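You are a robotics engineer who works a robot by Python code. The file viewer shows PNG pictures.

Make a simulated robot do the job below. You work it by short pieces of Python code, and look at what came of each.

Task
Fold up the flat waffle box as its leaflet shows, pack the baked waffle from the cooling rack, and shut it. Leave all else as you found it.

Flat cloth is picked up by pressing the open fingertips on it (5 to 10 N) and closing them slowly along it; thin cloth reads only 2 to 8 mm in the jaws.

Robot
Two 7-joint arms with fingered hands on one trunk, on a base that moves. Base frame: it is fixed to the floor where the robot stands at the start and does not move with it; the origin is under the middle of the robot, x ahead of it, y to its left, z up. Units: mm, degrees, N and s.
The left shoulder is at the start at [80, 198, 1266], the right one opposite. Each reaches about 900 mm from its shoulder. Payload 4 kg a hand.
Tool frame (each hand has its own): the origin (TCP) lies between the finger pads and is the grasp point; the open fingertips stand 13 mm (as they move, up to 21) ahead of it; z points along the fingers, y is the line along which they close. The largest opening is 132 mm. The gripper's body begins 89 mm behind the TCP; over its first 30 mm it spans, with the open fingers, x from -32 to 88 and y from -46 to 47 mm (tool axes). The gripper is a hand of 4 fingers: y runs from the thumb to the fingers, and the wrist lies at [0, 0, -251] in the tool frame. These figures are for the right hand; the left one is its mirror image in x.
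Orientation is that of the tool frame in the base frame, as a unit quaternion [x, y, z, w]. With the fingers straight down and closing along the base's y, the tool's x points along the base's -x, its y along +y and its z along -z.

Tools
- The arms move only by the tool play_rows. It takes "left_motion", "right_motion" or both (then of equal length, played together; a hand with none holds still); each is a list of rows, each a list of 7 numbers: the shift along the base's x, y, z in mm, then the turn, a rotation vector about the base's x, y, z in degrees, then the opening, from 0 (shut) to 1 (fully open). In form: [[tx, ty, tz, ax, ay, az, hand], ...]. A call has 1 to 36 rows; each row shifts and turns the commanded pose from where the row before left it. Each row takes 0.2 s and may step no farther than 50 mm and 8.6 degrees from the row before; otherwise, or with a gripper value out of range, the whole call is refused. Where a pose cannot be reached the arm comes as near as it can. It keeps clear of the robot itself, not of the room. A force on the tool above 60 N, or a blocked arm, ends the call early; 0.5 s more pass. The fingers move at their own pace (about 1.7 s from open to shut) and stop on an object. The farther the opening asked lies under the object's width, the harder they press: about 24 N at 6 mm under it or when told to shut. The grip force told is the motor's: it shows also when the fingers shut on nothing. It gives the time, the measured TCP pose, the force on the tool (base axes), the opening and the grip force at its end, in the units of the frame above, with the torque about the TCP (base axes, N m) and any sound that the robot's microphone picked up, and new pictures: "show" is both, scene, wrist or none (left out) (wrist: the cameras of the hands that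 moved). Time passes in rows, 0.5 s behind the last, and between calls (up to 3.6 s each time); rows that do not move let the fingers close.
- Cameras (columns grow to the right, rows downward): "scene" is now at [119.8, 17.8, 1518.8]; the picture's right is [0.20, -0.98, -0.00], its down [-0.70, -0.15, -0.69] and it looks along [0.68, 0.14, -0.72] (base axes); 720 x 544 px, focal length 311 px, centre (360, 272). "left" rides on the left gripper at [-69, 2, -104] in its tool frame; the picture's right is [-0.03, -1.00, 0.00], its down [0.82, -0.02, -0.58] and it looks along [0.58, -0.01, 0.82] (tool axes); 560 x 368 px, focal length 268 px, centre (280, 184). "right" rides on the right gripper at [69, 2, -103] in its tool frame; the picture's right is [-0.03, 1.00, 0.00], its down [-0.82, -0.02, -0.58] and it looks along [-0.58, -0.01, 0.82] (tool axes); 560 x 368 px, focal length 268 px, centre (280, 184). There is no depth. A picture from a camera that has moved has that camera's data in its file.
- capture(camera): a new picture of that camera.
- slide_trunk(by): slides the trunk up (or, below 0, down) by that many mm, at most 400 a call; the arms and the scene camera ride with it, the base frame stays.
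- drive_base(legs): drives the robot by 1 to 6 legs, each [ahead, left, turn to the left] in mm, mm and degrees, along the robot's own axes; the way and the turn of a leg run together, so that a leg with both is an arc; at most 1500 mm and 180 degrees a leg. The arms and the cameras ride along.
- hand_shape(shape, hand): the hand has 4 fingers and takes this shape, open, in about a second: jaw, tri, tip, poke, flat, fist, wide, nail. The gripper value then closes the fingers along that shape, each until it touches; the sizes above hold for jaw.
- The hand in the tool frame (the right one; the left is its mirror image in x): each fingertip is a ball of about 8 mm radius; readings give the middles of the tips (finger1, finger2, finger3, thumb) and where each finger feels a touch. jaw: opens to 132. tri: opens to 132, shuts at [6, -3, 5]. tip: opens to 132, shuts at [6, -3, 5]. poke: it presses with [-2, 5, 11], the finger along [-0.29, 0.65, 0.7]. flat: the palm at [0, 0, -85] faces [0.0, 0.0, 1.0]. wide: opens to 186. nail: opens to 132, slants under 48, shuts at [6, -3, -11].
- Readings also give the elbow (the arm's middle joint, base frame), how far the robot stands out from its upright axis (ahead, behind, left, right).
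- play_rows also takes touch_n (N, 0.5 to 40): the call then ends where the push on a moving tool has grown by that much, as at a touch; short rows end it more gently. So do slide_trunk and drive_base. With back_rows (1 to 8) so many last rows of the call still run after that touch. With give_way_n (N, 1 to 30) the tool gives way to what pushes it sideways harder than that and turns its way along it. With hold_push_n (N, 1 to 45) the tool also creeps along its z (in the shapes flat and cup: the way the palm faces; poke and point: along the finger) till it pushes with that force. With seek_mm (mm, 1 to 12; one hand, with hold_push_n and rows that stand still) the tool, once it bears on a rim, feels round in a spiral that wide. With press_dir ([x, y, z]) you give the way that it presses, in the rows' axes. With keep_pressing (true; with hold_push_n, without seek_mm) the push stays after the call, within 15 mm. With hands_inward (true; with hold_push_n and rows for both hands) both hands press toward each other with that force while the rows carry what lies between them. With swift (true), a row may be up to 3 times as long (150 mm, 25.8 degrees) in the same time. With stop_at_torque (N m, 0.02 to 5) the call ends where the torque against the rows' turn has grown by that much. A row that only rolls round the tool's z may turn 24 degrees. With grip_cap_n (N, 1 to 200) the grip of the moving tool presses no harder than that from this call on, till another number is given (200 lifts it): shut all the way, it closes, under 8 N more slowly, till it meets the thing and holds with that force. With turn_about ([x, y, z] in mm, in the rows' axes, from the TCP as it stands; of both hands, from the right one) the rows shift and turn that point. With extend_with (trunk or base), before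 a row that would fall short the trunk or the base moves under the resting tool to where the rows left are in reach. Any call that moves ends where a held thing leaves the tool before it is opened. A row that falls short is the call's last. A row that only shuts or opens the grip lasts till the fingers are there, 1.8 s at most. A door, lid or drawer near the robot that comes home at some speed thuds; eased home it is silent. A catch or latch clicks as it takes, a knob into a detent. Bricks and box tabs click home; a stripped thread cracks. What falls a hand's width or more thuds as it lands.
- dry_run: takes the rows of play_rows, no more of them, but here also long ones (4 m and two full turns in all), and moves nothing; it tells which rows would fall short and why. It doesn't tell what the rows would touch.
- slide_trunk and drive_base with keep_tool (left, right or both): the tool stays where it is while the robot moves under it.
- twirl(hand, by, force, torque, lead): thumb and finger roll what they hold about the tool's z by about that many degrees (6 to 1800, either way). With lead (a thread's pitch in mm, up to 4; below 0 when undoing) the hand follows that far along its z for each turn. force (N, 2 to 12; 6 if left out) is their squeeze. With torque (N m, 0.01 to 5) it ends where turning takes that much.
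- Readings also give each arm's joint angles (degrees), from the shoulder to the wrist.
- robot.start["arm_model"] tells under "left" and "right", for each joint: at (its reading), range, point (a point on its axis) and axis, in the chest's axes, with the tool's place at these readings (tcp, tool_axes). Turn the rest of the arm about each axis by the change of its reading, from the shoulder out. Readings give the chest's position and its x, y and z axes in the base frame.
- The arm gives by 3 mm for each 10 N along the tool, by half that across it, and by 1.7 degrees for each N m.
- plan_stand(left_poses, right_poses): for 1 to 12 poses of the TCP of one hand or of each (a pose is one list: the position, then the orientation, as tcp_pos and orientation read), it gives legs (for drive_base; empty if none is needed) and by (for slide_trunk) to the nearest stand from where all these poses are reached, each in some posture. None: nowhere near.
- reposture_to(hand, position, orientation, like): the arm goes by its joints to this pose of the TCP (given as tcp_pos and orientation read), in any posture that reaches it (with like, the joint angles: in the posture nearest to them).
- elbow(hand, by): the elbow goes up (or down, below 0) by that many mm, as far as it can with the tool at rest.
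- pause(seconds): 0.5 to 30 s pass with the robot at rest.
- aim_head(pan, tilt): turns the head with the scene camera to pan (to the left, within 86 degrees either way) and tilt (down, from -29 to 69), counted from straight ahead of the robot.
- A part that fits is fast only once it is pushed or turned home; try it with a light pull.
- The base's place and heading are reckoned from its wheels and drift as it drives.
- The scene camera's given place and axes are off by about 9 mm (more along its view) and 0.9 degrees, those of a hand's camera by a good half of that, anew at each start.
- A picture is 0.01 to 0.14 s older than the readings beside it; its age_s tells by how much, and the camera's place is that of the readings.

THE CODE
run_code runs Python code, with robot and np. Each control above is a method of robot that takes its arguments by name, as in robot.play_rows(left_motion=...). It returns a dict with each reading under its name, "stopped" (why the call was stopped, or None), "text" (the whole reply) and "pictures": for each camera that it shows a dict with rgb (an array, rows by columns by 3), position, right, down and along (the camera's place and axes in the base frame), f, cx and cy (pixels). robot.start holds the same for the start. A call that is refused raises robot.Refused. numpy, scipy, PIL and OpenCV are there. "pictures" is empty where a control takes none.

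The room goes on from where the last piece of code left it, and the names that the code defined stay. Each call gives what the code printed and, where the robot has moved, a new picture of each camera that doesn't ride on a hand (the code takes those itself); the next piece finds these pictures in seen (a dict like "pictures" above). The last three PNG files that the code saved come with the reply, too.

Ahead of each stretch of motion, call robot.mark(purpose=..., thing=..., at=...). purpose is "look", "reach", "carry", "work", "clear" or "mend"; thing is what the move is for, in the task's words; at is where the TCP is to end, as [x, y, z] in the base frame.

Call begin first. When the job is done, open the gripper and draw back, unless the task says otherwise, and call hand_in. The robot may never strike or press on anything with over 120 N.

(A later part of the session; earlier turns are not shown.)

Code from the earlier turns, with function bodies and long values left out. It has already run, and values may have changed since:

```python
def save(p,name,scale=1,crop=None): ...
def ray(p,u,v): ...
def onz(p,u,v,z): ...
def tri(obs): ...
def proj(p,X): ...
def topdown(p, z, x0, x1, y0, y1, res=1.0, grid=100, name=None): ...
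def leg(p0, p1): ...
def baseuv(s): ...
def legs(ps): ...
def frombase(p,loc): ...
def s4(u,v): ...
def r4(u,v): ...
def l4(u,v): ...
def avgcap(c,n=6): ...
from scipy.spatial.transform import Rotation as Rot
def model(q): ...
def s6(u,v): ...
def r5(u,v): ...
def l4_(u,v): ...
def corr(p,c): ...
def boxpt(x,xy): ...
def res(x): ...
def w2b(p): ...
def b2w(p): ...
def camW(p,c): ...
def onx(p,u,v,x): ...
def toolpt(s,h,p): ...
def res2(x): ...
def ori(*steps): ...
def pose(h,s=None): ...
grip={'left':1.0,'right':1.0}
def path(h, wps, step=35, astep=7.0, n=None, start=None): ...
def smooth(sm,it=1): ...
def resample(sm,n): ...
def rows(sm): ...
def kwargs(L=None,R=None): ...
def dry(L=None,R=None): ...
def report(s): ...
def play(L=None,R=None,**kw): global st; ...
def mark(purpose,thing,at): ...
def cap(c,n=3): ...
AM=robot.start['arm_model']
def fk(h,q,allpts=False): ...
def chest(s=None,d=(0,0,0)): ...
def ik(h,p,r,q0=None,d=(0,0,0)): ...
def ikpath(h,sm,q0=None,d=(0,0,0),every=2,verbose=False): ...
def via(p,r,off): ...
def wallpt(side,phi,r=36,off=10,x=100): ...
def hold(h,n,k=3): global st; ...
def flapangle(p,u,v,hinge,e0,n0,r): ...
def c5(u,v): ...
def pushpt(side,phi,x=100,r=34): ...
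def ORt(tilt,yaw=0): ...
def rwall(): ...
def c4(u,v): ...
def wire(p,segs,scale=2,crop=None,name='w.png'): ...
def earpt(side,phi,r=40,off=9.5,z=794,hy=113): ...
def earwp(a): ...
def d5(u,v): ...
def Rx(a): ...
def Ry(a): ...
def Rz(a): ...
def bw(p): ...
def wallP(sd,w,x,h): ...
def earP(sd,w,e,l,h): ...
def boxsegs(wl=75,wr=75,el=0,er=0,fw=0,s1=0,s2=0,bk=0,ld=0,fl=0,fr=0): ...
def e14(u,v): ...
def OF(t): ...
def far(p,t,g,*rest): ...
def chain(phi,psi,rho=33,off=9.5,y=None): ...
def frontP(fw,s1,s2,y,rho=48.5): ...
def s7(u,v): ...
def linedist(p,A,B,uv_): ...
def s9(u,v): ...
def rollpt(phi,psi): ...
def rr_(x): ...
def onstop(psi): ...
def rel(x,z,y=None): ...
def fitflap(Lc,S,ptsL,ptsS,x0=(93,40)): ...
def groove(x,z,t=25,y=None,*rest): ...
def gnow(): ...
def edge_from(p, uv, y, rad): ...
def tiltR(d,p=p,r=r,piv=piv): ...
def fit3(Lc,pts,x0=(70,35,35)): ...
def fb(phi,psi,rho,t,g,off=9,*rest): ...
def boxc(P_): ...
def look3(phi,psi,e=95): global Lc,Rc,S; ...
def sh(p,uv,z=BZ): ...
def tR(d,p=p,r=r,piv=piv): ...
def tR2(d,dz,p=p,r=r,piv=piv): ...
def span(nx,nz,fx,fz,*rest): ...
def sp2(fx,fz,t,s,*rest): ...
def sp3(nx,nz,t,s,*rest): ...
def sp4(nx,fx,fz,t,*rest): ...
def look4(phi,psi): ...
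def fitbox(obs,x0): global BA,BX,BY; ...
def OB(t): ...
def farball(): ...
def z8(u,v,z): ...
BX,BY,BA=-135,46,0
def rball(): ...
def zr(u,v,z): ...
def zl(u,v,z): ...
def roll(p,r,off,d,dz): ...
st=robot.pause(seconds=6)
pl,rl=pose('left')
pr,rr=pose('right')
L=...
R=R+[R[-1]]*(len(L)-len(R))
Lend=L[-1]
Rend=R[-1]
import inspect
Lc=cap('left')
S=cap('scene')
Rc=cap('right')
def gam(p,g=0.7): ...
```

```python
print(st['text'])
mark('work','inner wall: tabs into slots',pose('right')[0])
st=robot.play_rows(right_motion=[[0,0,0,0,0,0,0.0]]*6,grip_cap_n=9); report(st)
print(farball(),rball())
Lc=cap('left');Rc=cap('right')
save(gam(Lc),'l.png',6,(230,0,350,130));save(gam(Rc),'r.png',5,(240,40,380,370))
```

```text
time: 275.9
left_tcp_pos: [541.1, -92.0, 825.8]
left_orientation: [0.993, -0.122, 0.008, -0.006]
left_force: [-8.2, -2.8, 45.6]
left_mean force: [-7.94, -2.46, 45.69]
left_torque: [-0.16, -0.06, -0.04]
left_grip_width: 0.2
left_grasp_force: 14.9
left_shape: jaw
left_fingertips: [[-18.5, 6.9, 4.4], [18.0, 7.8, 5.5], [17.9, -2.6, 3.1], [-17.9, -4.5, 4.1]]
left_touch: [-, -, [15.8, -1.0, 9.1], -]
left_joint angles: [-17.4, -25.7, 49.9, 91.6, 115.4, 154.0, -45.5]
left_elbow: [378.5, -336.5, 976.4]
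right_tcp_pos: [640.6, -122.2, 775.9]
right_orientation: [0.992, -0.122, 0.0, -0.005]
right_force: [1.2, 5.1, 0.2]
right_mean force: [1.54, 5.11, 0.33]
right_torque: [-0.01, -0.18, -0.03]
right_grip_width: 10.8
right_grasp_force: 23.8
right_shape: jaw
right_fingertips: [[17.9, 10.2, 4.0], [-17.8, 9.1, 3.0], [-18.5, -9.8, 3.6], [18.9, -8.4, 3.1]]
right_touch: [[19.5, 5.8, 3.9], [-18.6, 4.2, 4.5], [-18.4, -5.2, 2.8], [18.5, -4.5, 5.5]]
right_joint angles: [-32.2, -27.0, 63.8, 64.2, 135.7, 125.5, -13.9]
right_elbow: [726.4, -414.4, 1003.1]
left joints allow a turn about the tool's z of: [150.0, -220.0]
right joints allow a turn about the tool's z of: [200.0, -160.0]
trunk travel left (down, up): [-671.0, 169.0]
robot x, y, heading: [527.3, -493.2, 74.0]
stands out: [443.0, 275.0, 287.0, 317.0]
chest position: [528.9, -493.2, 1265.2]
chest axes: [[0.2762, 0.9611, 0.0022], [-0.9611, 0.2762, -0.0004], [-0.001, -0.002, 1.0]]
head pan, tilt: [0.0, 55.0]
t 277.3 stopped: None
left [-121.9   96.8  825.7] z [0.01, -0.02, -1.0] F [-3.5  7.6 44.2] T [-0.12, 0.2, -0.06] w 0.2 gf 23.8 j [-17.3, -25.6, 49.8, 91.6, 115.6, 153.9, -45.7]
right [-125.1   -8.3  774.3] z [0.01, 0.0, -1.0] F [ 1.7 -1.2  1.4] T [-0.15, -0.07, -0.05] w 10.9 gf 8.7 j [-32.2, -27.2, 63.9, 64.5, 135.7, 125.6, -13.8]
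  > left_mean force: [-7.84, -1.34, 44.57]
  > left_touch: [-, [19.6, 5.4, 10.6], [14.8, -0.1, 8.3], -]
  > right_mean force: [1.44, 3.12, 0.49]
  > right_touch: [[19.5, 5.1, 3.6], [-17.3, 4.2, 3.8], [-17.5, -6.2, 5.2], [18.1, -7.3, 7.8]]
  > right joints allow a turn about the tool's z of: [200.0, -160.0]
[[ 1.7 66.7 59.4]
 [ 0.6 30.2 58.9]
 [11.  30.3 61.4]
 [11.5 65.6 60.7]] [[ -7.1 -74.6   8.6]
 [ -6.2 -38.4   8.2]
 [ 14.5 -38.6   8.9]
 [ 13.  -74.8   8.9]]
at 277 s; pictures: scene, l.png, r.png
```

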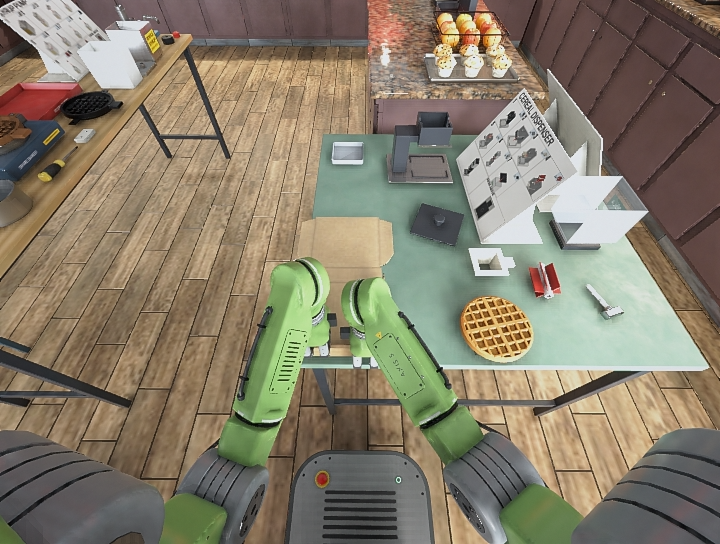

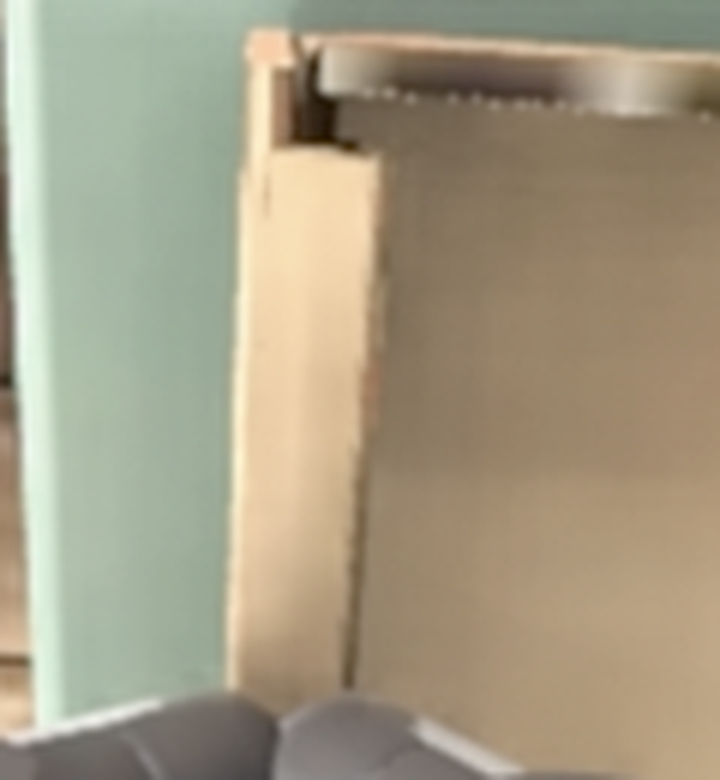

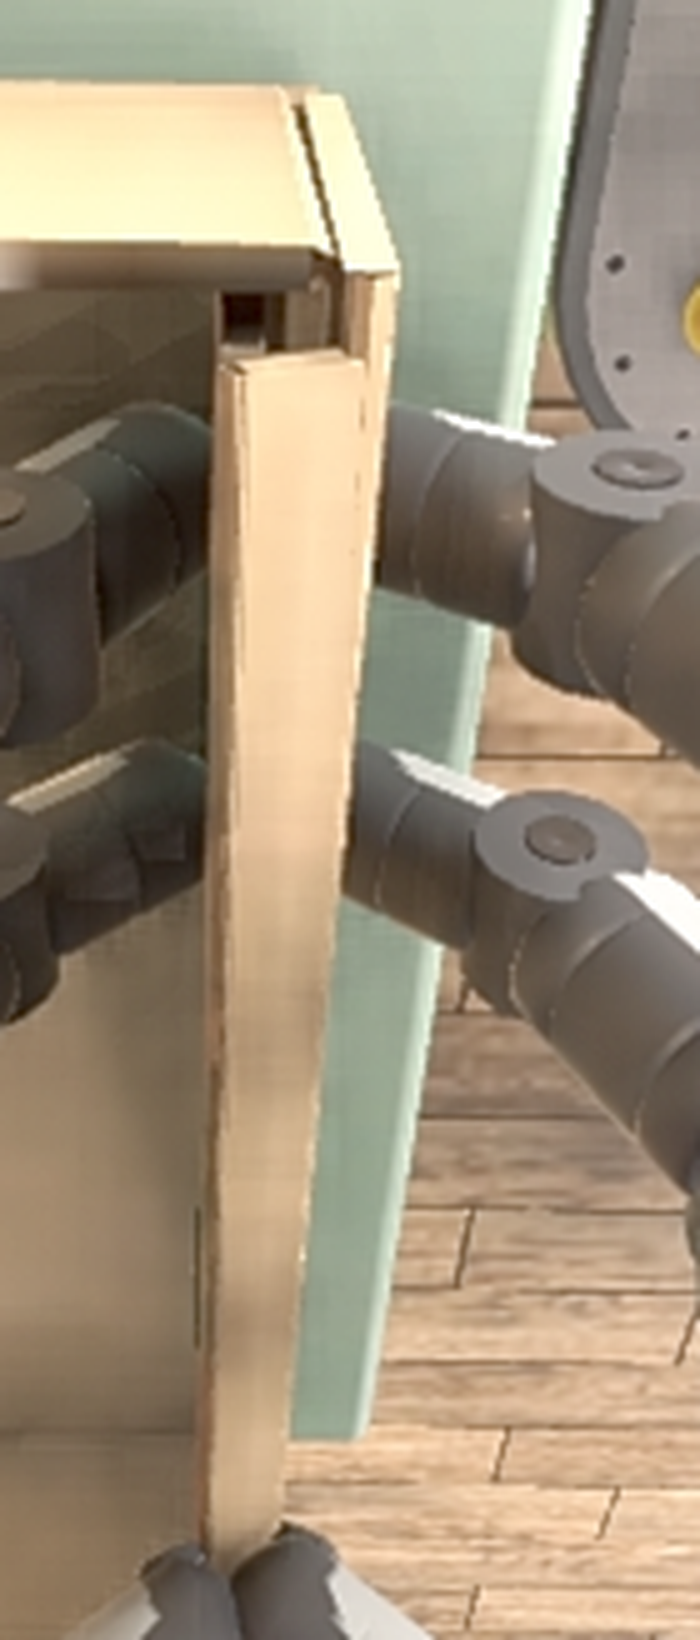

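```python
g=gam(Lc)
save(g,'l.png',8,(240,90,320,210))
for uv in [(230+245/6,160/6),(230+380/6,160/6),(230+228/6,680/6),(230+355/6,680/6)]:
    print(uv,sh(Lc,uv,815.5))
for uv in [(240+220/5,40+365/5),(240+392/5,40+365/5),(240+205/5,40+1500/5),(240+285/5,40+1500/5)]:
    print(uv,sh(Rc,uv,815.5))
print(boxc(Lc['position']),boxc(Rc['position']))
print(sh(Rc,(240+197/5,40+1210/5),762.5),sh(Rc,(240+197/5,40+1350/5),762.5))
```

```text
(270.8333333333333, 26.666666666666668) [  4.2 104.2  54. ]
(293.3333333333333, 26.666666666666668) [ 12.3 104.3  54. ]
(268.0, 113.33333333333333) [ 3.1 72.  54. ]
(289.1666666666667, 113.33333333333333) [12.2 72.2 54. ]
(284.0, 113.0) [   5.9 -101.9   54. ]
(318.4, 113.0) [  -2.7 -101.8   54. ]
(281.0, 340.0) [ 9.2 18.3 54. ]
(297.0, 340.0) [ 1.  18.3 54. ]
[  6.1 114.6 164.6] [   5.5 -126.5  119.2]
[11.5 46.3  1. ] [12.5 84.4  1. ]
at 277 s; pictures: l.png
```

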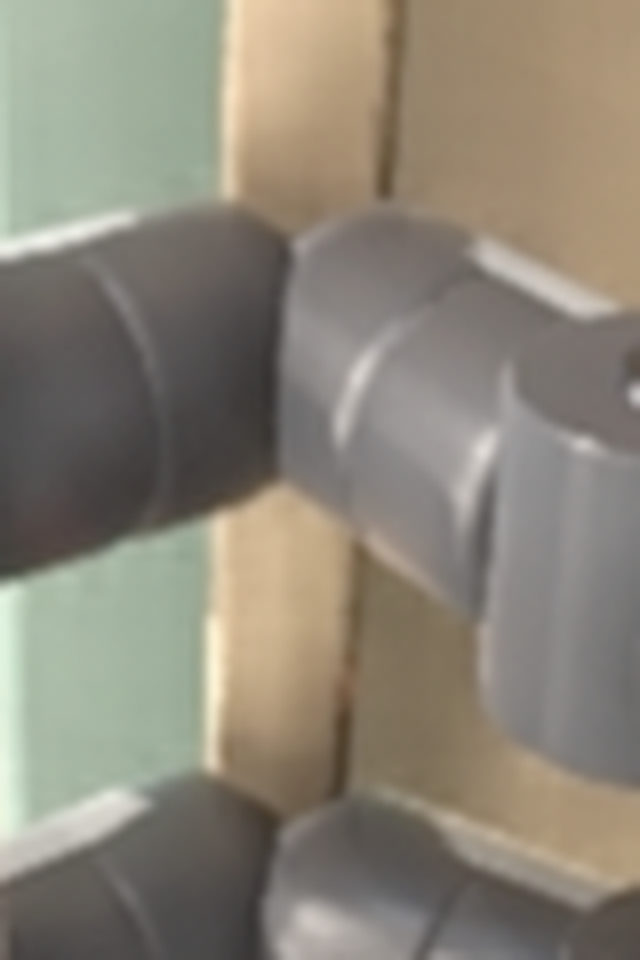

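```python
Rc0=Rc
st=robot.play_rows(right_motion=[[0,0,0,0,0,0,g] for g in (0.07,0.09,0.11,0.13,0.15,0.17,0.19,0.2,0.2,0.2)]); grip['right']=0.2; report(st)
print(farball(),rball())
Lc=cap('left');Rc=cap('right')
save(gam(Lc),'l.png',6,(230,0,350,130));save(gam(Rc),'r.png',5,(240,40,380,370))
```

```text
t 280.4 stopped: None
left [-121.9   96.6  825.5] z [0.01, -0.02, -1.0] F [-0.7  6.8 42.8] T [-0.15, 0.17, -0.15] w 0.2 gf 24.1 j [-17.3, -25.6, 49.8, 91.6, 115.6, 153.9, -45.7]
right [-126.7   -7.4  776.7] z [0.0, 0.0, -1.0] F [-1.3 -0.3  2.2] T [-0.02, -0.03, 0.03] w 26.6 gf 0.1 j [-32.1, -27.1, 64.0, 64.2, 135.8, 126.0, -14.2]
  > left_mean force: [-7.21, -0.16, 43.23]
  > left_touch: [-, [19.2, 4.5, 11.3], [16.5, 0.2, 9.0], -]
  > right_mean force: [0.47, 0.4, 1.84]
  > right_touch: [-, -, [-16.2, -18.0, 14.3], [19.5, -22.3, 13.9]]
  > right joints allow a turn about the tool's z of: [200.0, -160.0]
[[ 2.  65.4 58.9]
 [ 1.4 30.1 60.3]
 [12.2 29.8 61.5]
 [12.  65.8 60. ]] [[-19.2 -74.2  10.9]
 [-18.3 -38.8  10.6]
 [ 20.5 -37.4  10.8]
 [ 21.2 -75.   10.4]]
at 280 s; pictures: scene, l.png, r.png
```

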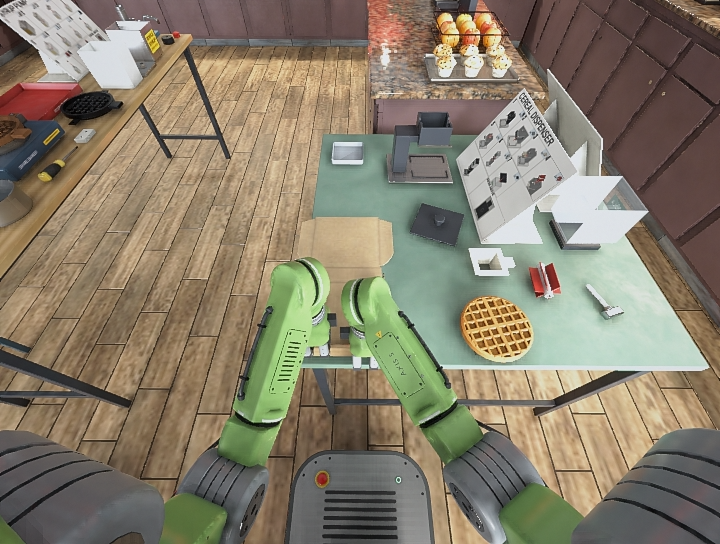

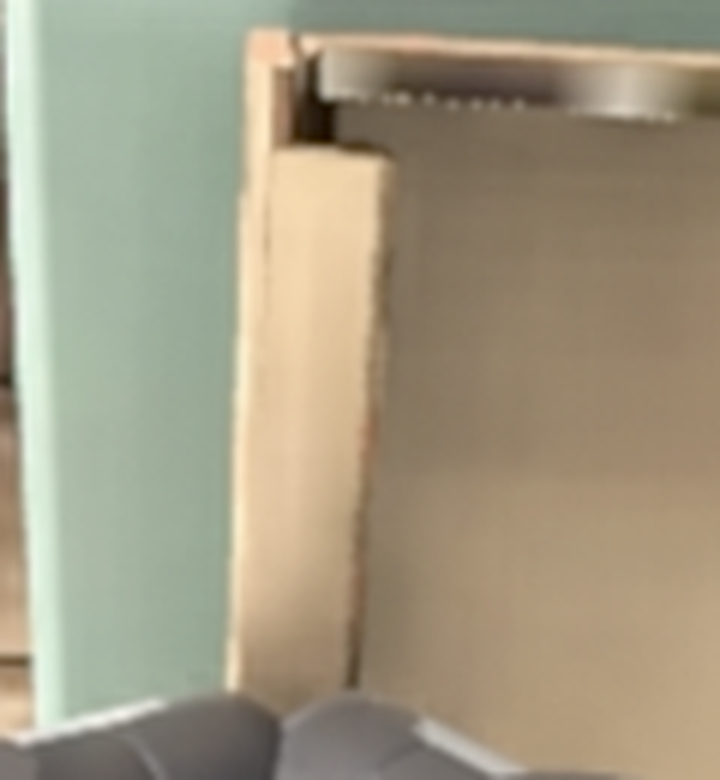

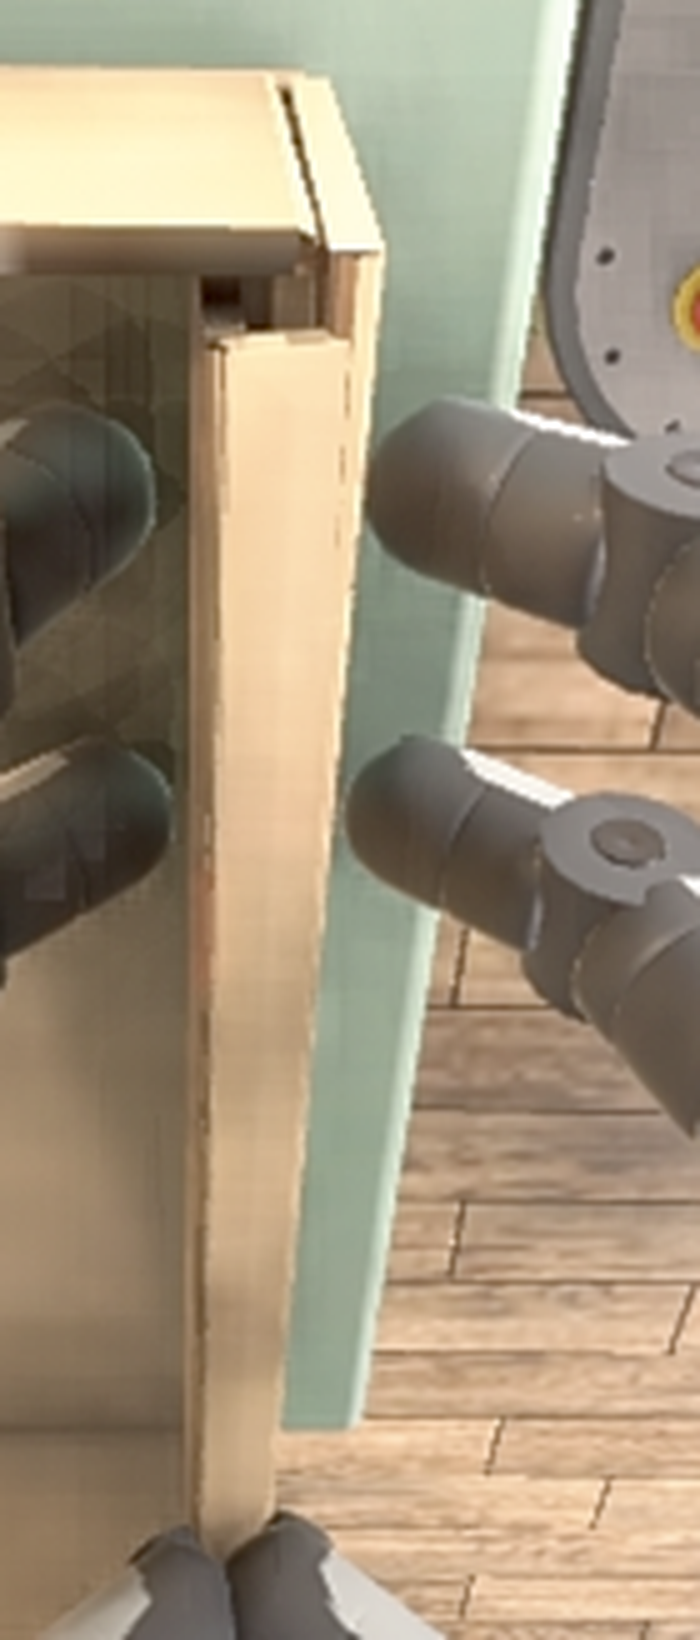

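```python
g=gam(Rc,0.6).mean(2)
for v in (100,115,130,150,170,200,230,260,285,300,315):
    print(v,np.round(g[v-2:v+3,272:290].mean(0)).astype(int))
print()
g0=gam(Rc0,0.6).mean(2)
for v in (100,115,130,170,230,260,285,300,315):
    print(v,np.round(g0[v-2:v+3,272:290].mean(0)).astype(int))
save(gam(Rc,0.55),'r.png',14,(255,80,330,150))
save(gam(Rc,0.55),'s.png',8,(255,220,330,350))
save(gam(Lc,0.55),'l.png',14,(260,0,330,50))
```

```text
100 [ 89  90  89  87  85  87 100 109  59  34  38  37  40  42  41  42  61  65]
115 [ 81  82  83  83  82  84 122 127 124 135 148 202 147 214 229 227 227 227]
130 [ 76  73  73  72  68  75 125 127 135 135 143 174 171 203 222 221 220 219]
150 [ 90  88  87  86  82  86 130 123 121 129 129 138 203 215 213 213 214 214]
170 [ 95  92  90  89  86  89 134 126 122 130 145 157 190 214 213 211 211 212]
200 [ 78  93  89  85  84  95 117 114 114 111 129 188 192 196 197 198 200 200]
230 [108 107 106 106 103 108 125 122 124 131 155 177 192 189 187 185 185 185]
260 [115 114 113 113 112 119 130 120 113 118 174 175 172 172 171 171 171 172]
285 [119 122 120 120 119 136 135 117 119 154 181 184 183 182 181 181 180 180]
300 [123 123 120 119 119 142 135 105 100 139 150 149 150 153 156 156 157 160]
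315 [112 114 112 113 115 138 127 118 113 147 156 155 156 157 159 160 162 166]

100 [ 86  85  83  85  84  84  84  87  88  88  95 118  68  26  29  31  33  30]
115 [ 76  77  75  74  72  73  72  72  72  66  75 134 146 143 150 177 166 211]
130 [ 74  73  73  72  71  70  69  69  67  65  94 134 132 132 143 179 210 204]
170 [ 73  72  72  73  75  75  78  78  60  73 131 124 131 132 150 205 198 217]
230 [112 112 111 109 111 113 112 111 111 131 116 107 118 165 165 182 179 179]
260 [114 114 113 113 114 115 115 117 118 118 101 111 147 157 175 171 169 169]
285 [130 127 124 122 122 121 121  83 115 111 113 129 164 178 178 178 178 179]
300 [132 130 129 128 128 128 121  87 125 108 105 135 147 152 153 153 155 158]
315 [118 118 116 116 115 115 114 116 116 108 119 151 160 160 161 162 163 165]
at 280 s; pictures: r.png, s.png, l.png
```

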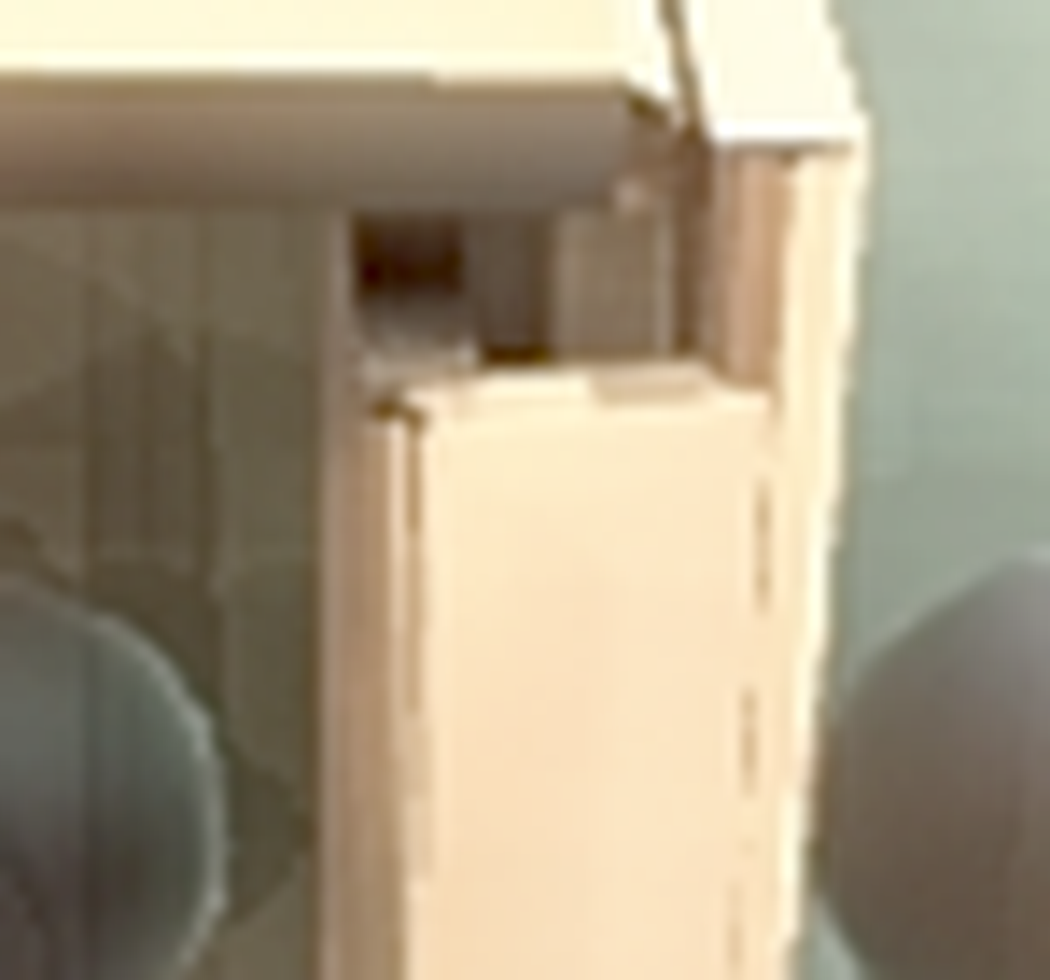

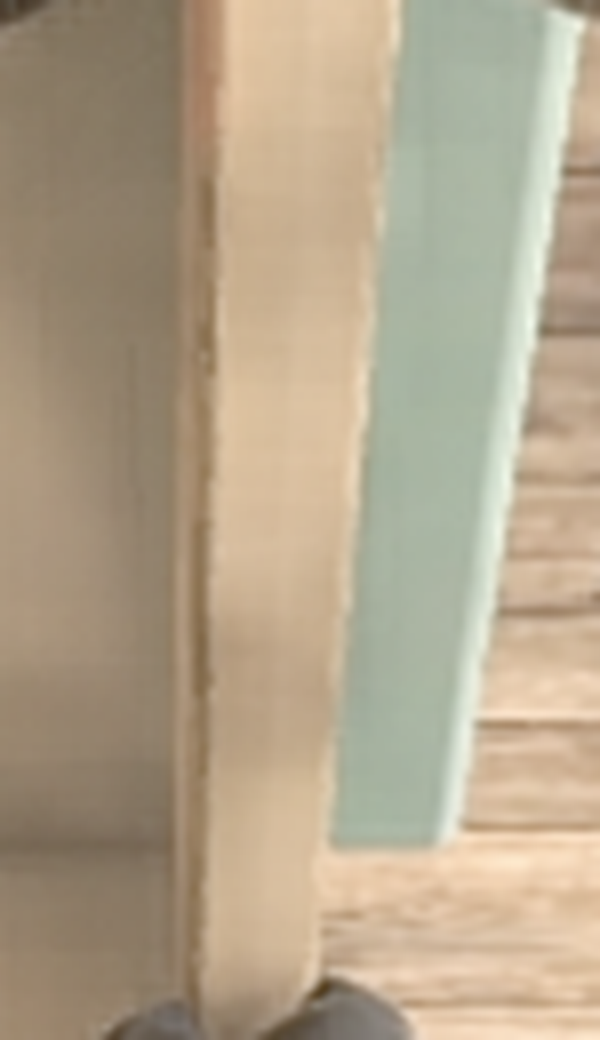

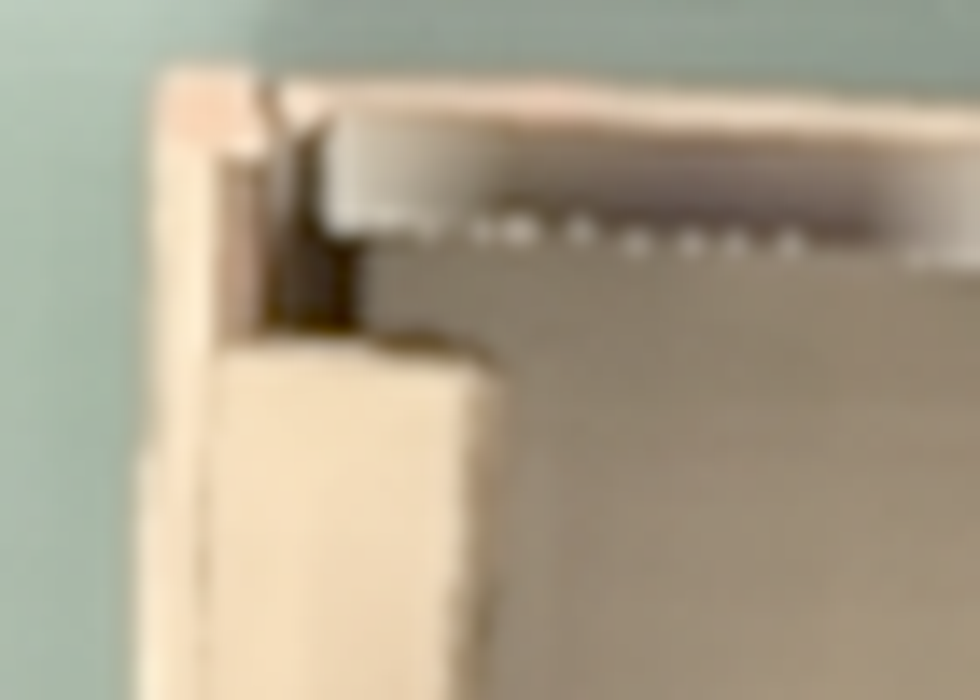

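```python
tgt=bw([11.8,-54,0])
mark('work','inner wall: press its top down',[tgt[0],tgt[1],826])
R=path('right',[(bw([5,-56,45]),OB(0),0.2,25),(bw([6,-55,73]),None,0.18,25),(bw([11.8,-54,75]),None,0.0,25,3),(bw([11.8,-54,73]),None,0.0,25,3)],start=Rend[:2])
play(R=R,grip_cap_n=200); Rend=R[-1]
print(rball())
Rc=cap('right'); save(gam(Rc),'r.png',5,(220,0,360,260))
```

```text
t 283.7 stopped: None
left [-121.8   96.6  825.5] z [0.01, -0.01, -1.0] F [-3.   6.8 42. ] T [-0.11, 0.16, -0.16] w 0.2 gf 24.5 j [-17.4, -25.6, 49.8, 91.6, 115.6, 153.9, -45.7]
right [-117.    -4.1  834.3] z [-0.0, 0.01, -1.0] F [-0.1 -0.2  0.6] T [-0.01, -0.01, 0.0] w 0.0 gf 23.9 j [-31.5, -27.5, 73.8, 61.4, 128.3, 137.7, -22.5]
  > left_touch: [-, [19.6, 3.2, 11.6], [16.2, -0.4, 9.3], -]
  > right joints allow a turn about the tool's z of: [210.0, -160.0]
[[  4.9 -71.   67.9]
 [  6.6 -35.4  68. ]
 [ 15.5 -34.9  67.9]
 [ 14.6 -71.9  67.9]]
at 284 s; pictures: scene, r.png
```

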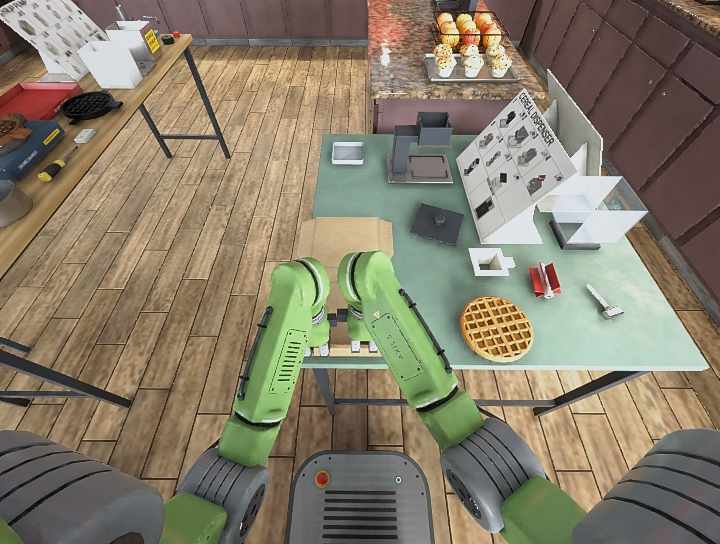

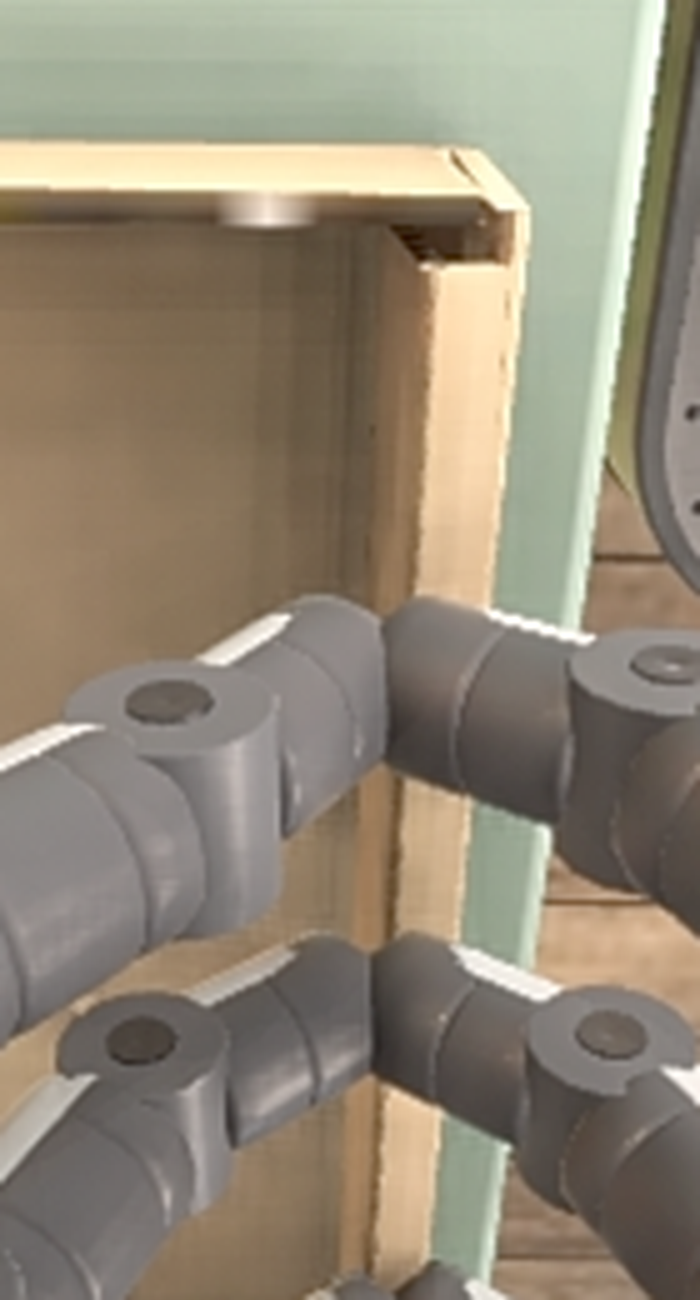

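```python
R=path('right',[(bw([11.8,-54,45]),None,0.0,3.5),(None,None,0.0,3,2)],start=Rend[:2])
play(R=R); Rend=R[-1]
print(rball(),farball())
Rc=cap('right'); Lc=cap('left'); save(gam(Rc),'r.png',5,(220,0,360,260)); save(gam(Lc,0.55),'l.png',14,(260,0,330,50))
```

```text
t 285.8 stopped: None
left [-122.9   95.5  824.6] z [0.02, -0.01, -1.0] F [-0.6  6.5 38.6] T [-0.06, 0.1, -0.11] w 0.2 gf 23.7 j [-17.4, -25.1, 49.1, 91.6, 116.0, 153.2, -45.1]
right [-113.5   -3.9  824. ] z [0.01, 0.01, -1.0] F [-5.4 -7.  39.3] T [-0.16, 0.28, 0.02] w 0.0 gf 23.8 j [-31.3, -26.0, 70.7, 61.9, 130.2, 134.9, -20.8]
  > left_mean force: [-7.28, 1.18, 39.19]
  > left_touch: [-, [17.6, 3.0, 9.8], [14.7, -1.4, 10.1], -]
  > right_mean force: [5.45, -6.69, 39.32]
  > right joints allow a turn about the tool's z of: [210.0, -160.0]
  > heard: click, click
[[ 10.4 -70.4  59.8]
 [ 11.2 -35.4  59.7]
 [ 20.1 -34.1  57.8]
 [ 18.2 -71.9  57.5]] [[ 2.7 65.2 59.4]
 [ 1.  29.  59.7]
 [12.5 29.3 59.1]
 [12.1 64.9 58.8]]
at 286 s; pictures: scene, r.png, l.png
```

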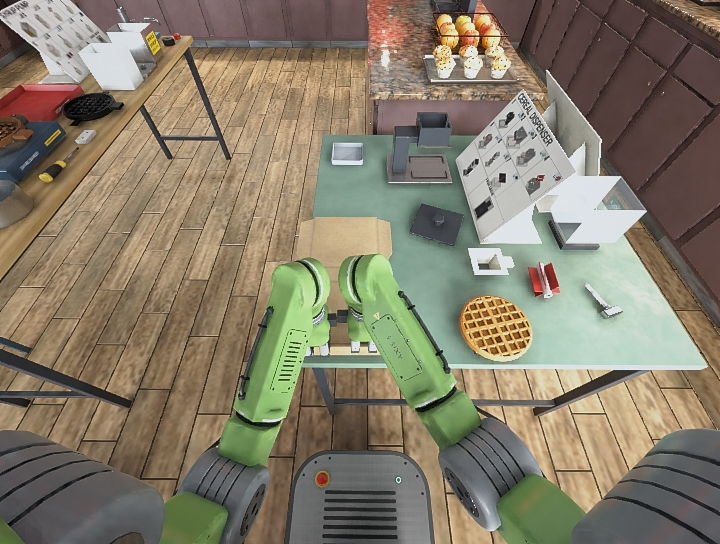

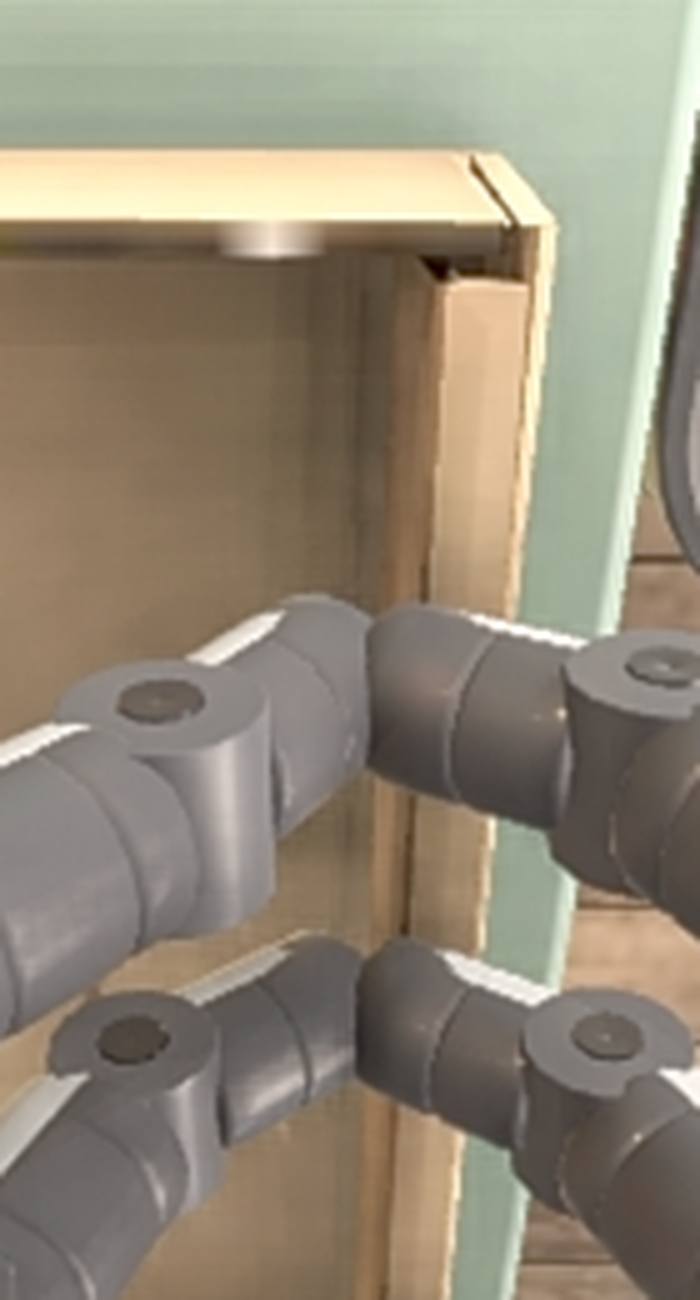

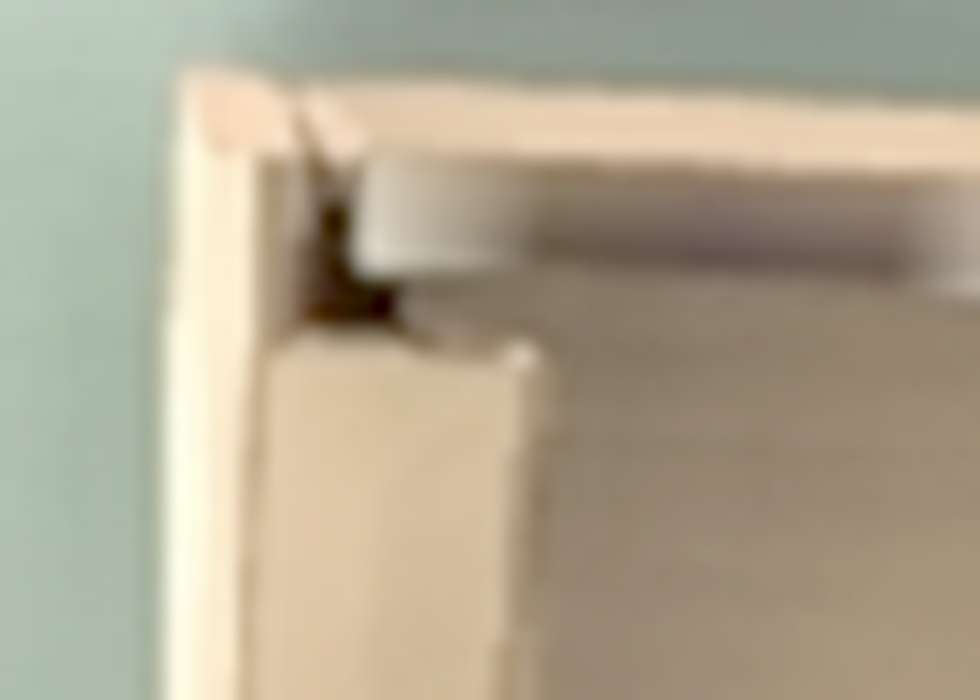

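```python
st=robot.pause(seconds=5); report(st)
S=cap('scene')
topdown(S,762,-200,420,-160,260,res=0.7,grid=50,name='s.png')
def hookpose(A,trel,side=35,g=0.35,yaw=180,l=45,yb=131,zb=-9.5):
    # lower near ball at lid-frame (54.6+l,yb,zb), frame turned by A about hinge 1
    O=Rot.from_euler('z',BA,degrees=True)*ori(('z',yaw),('x',-side),('y',-(A+trel)))
    sgn=1 if yaw==0 else -1
    off=np.array([18*sgn,sgn*(8+66*g),5])
    P_=bw(np.array([211,0,0])+Ry(-A)@np.array([54.6+l,yb,zb]))
    return (P_-O.apply(off),O,g)
for yaw in (0,180):
  for d in ((0,0,0),(0,0,-100)):
    print('yaw',yaw,d)
    q=None
    for A,tr in ((0,12),(20,5),(40,0),(60,-5),(80,-12),(102,-20)):
        p_,O,g=hookpose(A,tr,yaw=yaw)
        q,e=ik('left',p_,O,q,d); print(A,p_.round(),q.round(),round(e,1))
print(np.array(AM['left']['range']))
```

```text
t 290.8 stopped: None
left [-122.8   95.5  824.5] z [0.02, -0.01, -1.0] F [-1.6  7.4 37.9] T [-0.1, 0.08, -0.08] w 0.2 gf 24.1 j [-17.4, -25.1, 49.2, 91.6, 115.9, 153.3, -45.2]
right [-113.2   -4.   824. ] z [0.01, 0.01, -1.0] F [-5.  -7.7 38.6] T [-0.14, 0.25, 0.06] w 0.0 gf 23.5 j [-31.2, -26.0, 70.7, 61.9, 130.2, 135.0, -20.8]
  > left_mean force: [-6.77, 1.11, 38.3]
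  > left_touch: [-, [17.9, 2.7, 10.0], [16.1, -2.5, 9.7], -]
  > right_mean force: [5.84, -6.39, 38.2]
yaw 0 (0, 0, 0)
0 [192. 163. 777.] [   7.   47.  -12.   65.  164.  115. -134.] 93.8
20 [183. 163. 814.] [   6.   40.  -12.   81.  164.  116. -135.] 94.8
40 [162. 163. 847.] [   5.   31.  -12.  100.  164.  112. -134.] 108.5
60 [130. 162. 870.] [   0.   19.  -12.  117.  164.   99. -127.] 129.6
80 [ 93. 161. 883.] [ -11.    1.  -12.  125.  164.   58. -102.] 145.2
102 [ 49. 160. 882.] [ 21.   5. -26. 114.  97. -65.  31.] 0.0
yaw 0 (0, 0, -100)
0 [192. 163. 777.] [   9.   52.  -12.   68.  164.  127. -138.] 53.5
20 [183. 163. 814.] [   9.   45.  -12.   86.  164.  128. -139.] 58.2
40 [162. 163. 847.] [   8.   37.  -12.  105.  164.  125. -139.] 74.4
60 [130. 162. 870.] [   5.   28.  -12.  123.  164.  118. -136.] 97.5
80 [ 93. 161. 883.] [   0.   17.  -12.  137.  164.  104. -129.] 120.2
102 [ 49. 160. 882.] [-14. -11. -12. 137. 164.  39. -93.] 137.8
yaw 180 (0, 0, 0)
0 [192. 163. 777.] [  7.  47. -12.  65. 164. 115.  46.] 93.9
20 [183. 163. 814.] [  6.  40. -12.  81. 164. 116.  45.] 94.8
40 [162. 163. 847.] [  5.  31. -12. 100. 164. 112.  46.] 108.6
60 [130. 162. 870.] [  0.  19. -12. 117. 164.  99.  53.] 129.6
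80 [ 93. 161. 883.] [-11.   1. -12. 125. 164.  59.  78.] 145.2
102 [ 49. 160. 882.] [ 20. -44.  95.  13. 121. -64. 172.] 11.6
yaw 180 (0, 0, -100)
0 [192. 163. 777.] [  9.  52. -12.  68. 164. 127.  42.] 53.6
20 [183. 163. 814.] [  9.  45. -12.  86. 164. 128.  41.] 58.2
40 [162. 163. 847.] [  8.  37. -12. 105. 164. 125.  41.] 74.4
60 [130. 162. 870.] [  5.  28. -12. 123. 164. 118.  44.] 97.5
80 [ 93. 161. 883.] [  0.  17. -12. 136. 164. 104.  51.] 120.2
102 [ 49. 160. 882.] [-14. -11. -12. 137. 164.  39.  87.] 137.8
[[-107.  107.]
 [ -66.  124.]
 [ -26.   95.]
 [   2.  147.]
 [-164.  164.]
 [-164.  164.]
 [-172.  172.]]
at 291 s; pictures: scene, s.png
```

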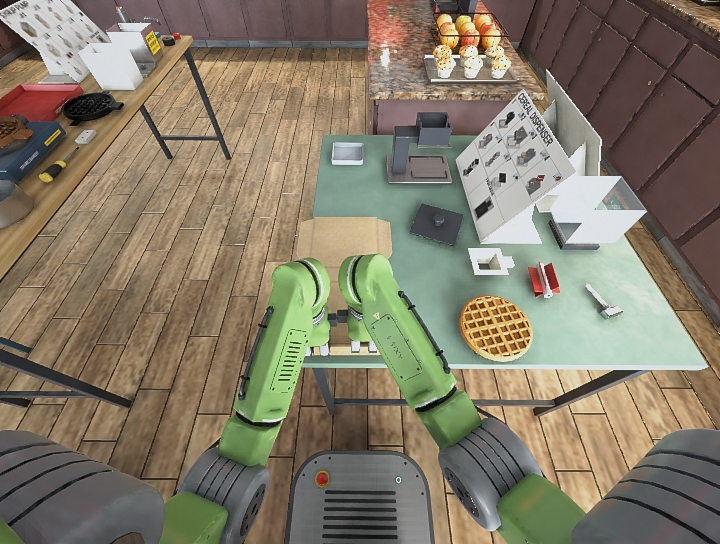

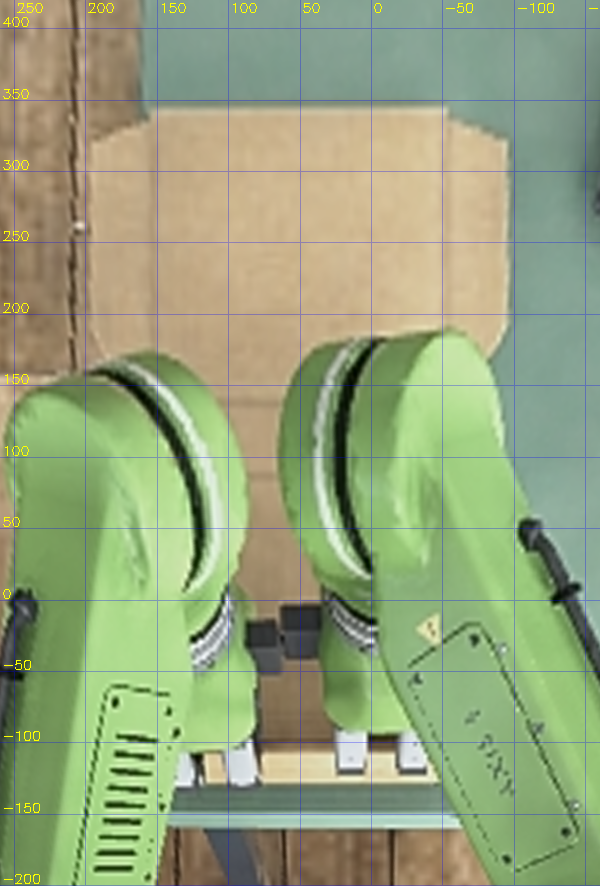

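```python
for k in ('at','point','axis'): print(k,np.round(AM['left'][k],2).tolist())
print(AM['left']['tcp'],AM['left']['tool_axes'])
print(np.array(AM['right']['range']).tolist())
rng=np.random.default_rng(0)
def iksols(h,p,r,d=(0,0,0),n=25):
    rg=np.array(AM[h]['range']); out=[]
    for i in range(n):
        q,e=ik(h,p,r,rng.uniform(rg[:,0],rg[:,1]),d)
        if e<2: out.append(q)
    return np.array(out)
for yaw in (0,180):
  for A,tr in ((0,12),(50,0),(100,-20)):
    p_,O,g=hookpose(A,tr,yaw=yaw)
    s_=iksols('left',p_,O); print(yaw,A,len(s_)); print(s_[:6].round())
```

```text
at [-13.17, -27.26, 87.77, 57.41, 106.4, 163.24, -150.42]
point [[78.1, 197.8, 100.3], [78.2, 197.8, 0.2], [3.5, 215.3, -149.2], [163.2, 178.0, -200.3], [263.6, 154.5, -186.2], [442.0, 112.7, -88.8], [442.1, 112.7, -158.8]]
axis [[-0.0, 0.0, 1.0], [-0.23, -0.97, -0.0], [-0.23, -0.97, -0.0], [-0.23, -0.97, -0.0], [-0.86, 0.2, -0.47], [-0.75, 0.43, 0.5], [-0.0, 0.0, 1.0]]
[442.5, 112.7, -340.2] [[-1.0, -0.0001, -0.0019], [-0.0001, 1.0, -0.0002], [0.0019, -0.0002, -1.0]]
[[-107.0, 107.0], [-66.0, 124.0], [-26.0, 95.0], [2.0, 147.0], [-164.0, 164.0], [-164.0, 164.0], [-172.0, 172.0]]
0 0 0
[]
0 50 14
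[[ 15. -10.  86.   2.  77. -63.  51.]
 [ 15.  24. -16.  96.  72. -83.  82.]
 [ 15.  -4.  43.  57.  72. -77.  73.]
 [ 15.  -9.  59.  41.  72. -73.  67.]
 [ 15.  29. -26. 101.  72. -83.  82.]
 [ 15. -10.  86.   2.  77. -63.  51.]]
0 100 14
[[  21.  -45.   85.   33.  109.  -62.    8.]
 [  21.   -8.    1.  102.   94.  -65.   35.]
 [  21.  -44.   82.   37. -106.   62.  156.]
 [  21.  -46.   95.   19. -101.   63.  148.]
 [  21.  -46.   95.   19. -101.   63.  148.]
 [  21.  -37.   61.   58. -112.   63.  166.]]
180 0 0
[]
180 50 10
[[  15.   16.   -1.   89.   72.  -83.  -98.]
 [  15.    7.   19.   76.   72.  -81. -101.]
 [  15.   20.   -8.   92.   72.  -83.  -98.]
 [  15.    2.   29.   69.   72.  -80. -103.]
 [  15.   13.    6.   84.   72.  -83.  -99.]
 [  15.   -8.   56.   45. -149.   74.   28.]]
180 100 13
[[  21.   -2.  -11.  108. -122.   65.    0.]
 [  21.  -12.    9.   97.   94.  -65. -145.]
 [  21.  -46.   88.   30. -104.   62.  -27.]
 [  21.    1.  -17.  111. -122.   65.    0.]
 [  21.   -3.  -10.  108.   94.  -65. -144.]
 [  21.   -3.   -9.  107.   94.  -65. -144.]]
at 291 s; pictures: none, as the robot has not moved
```

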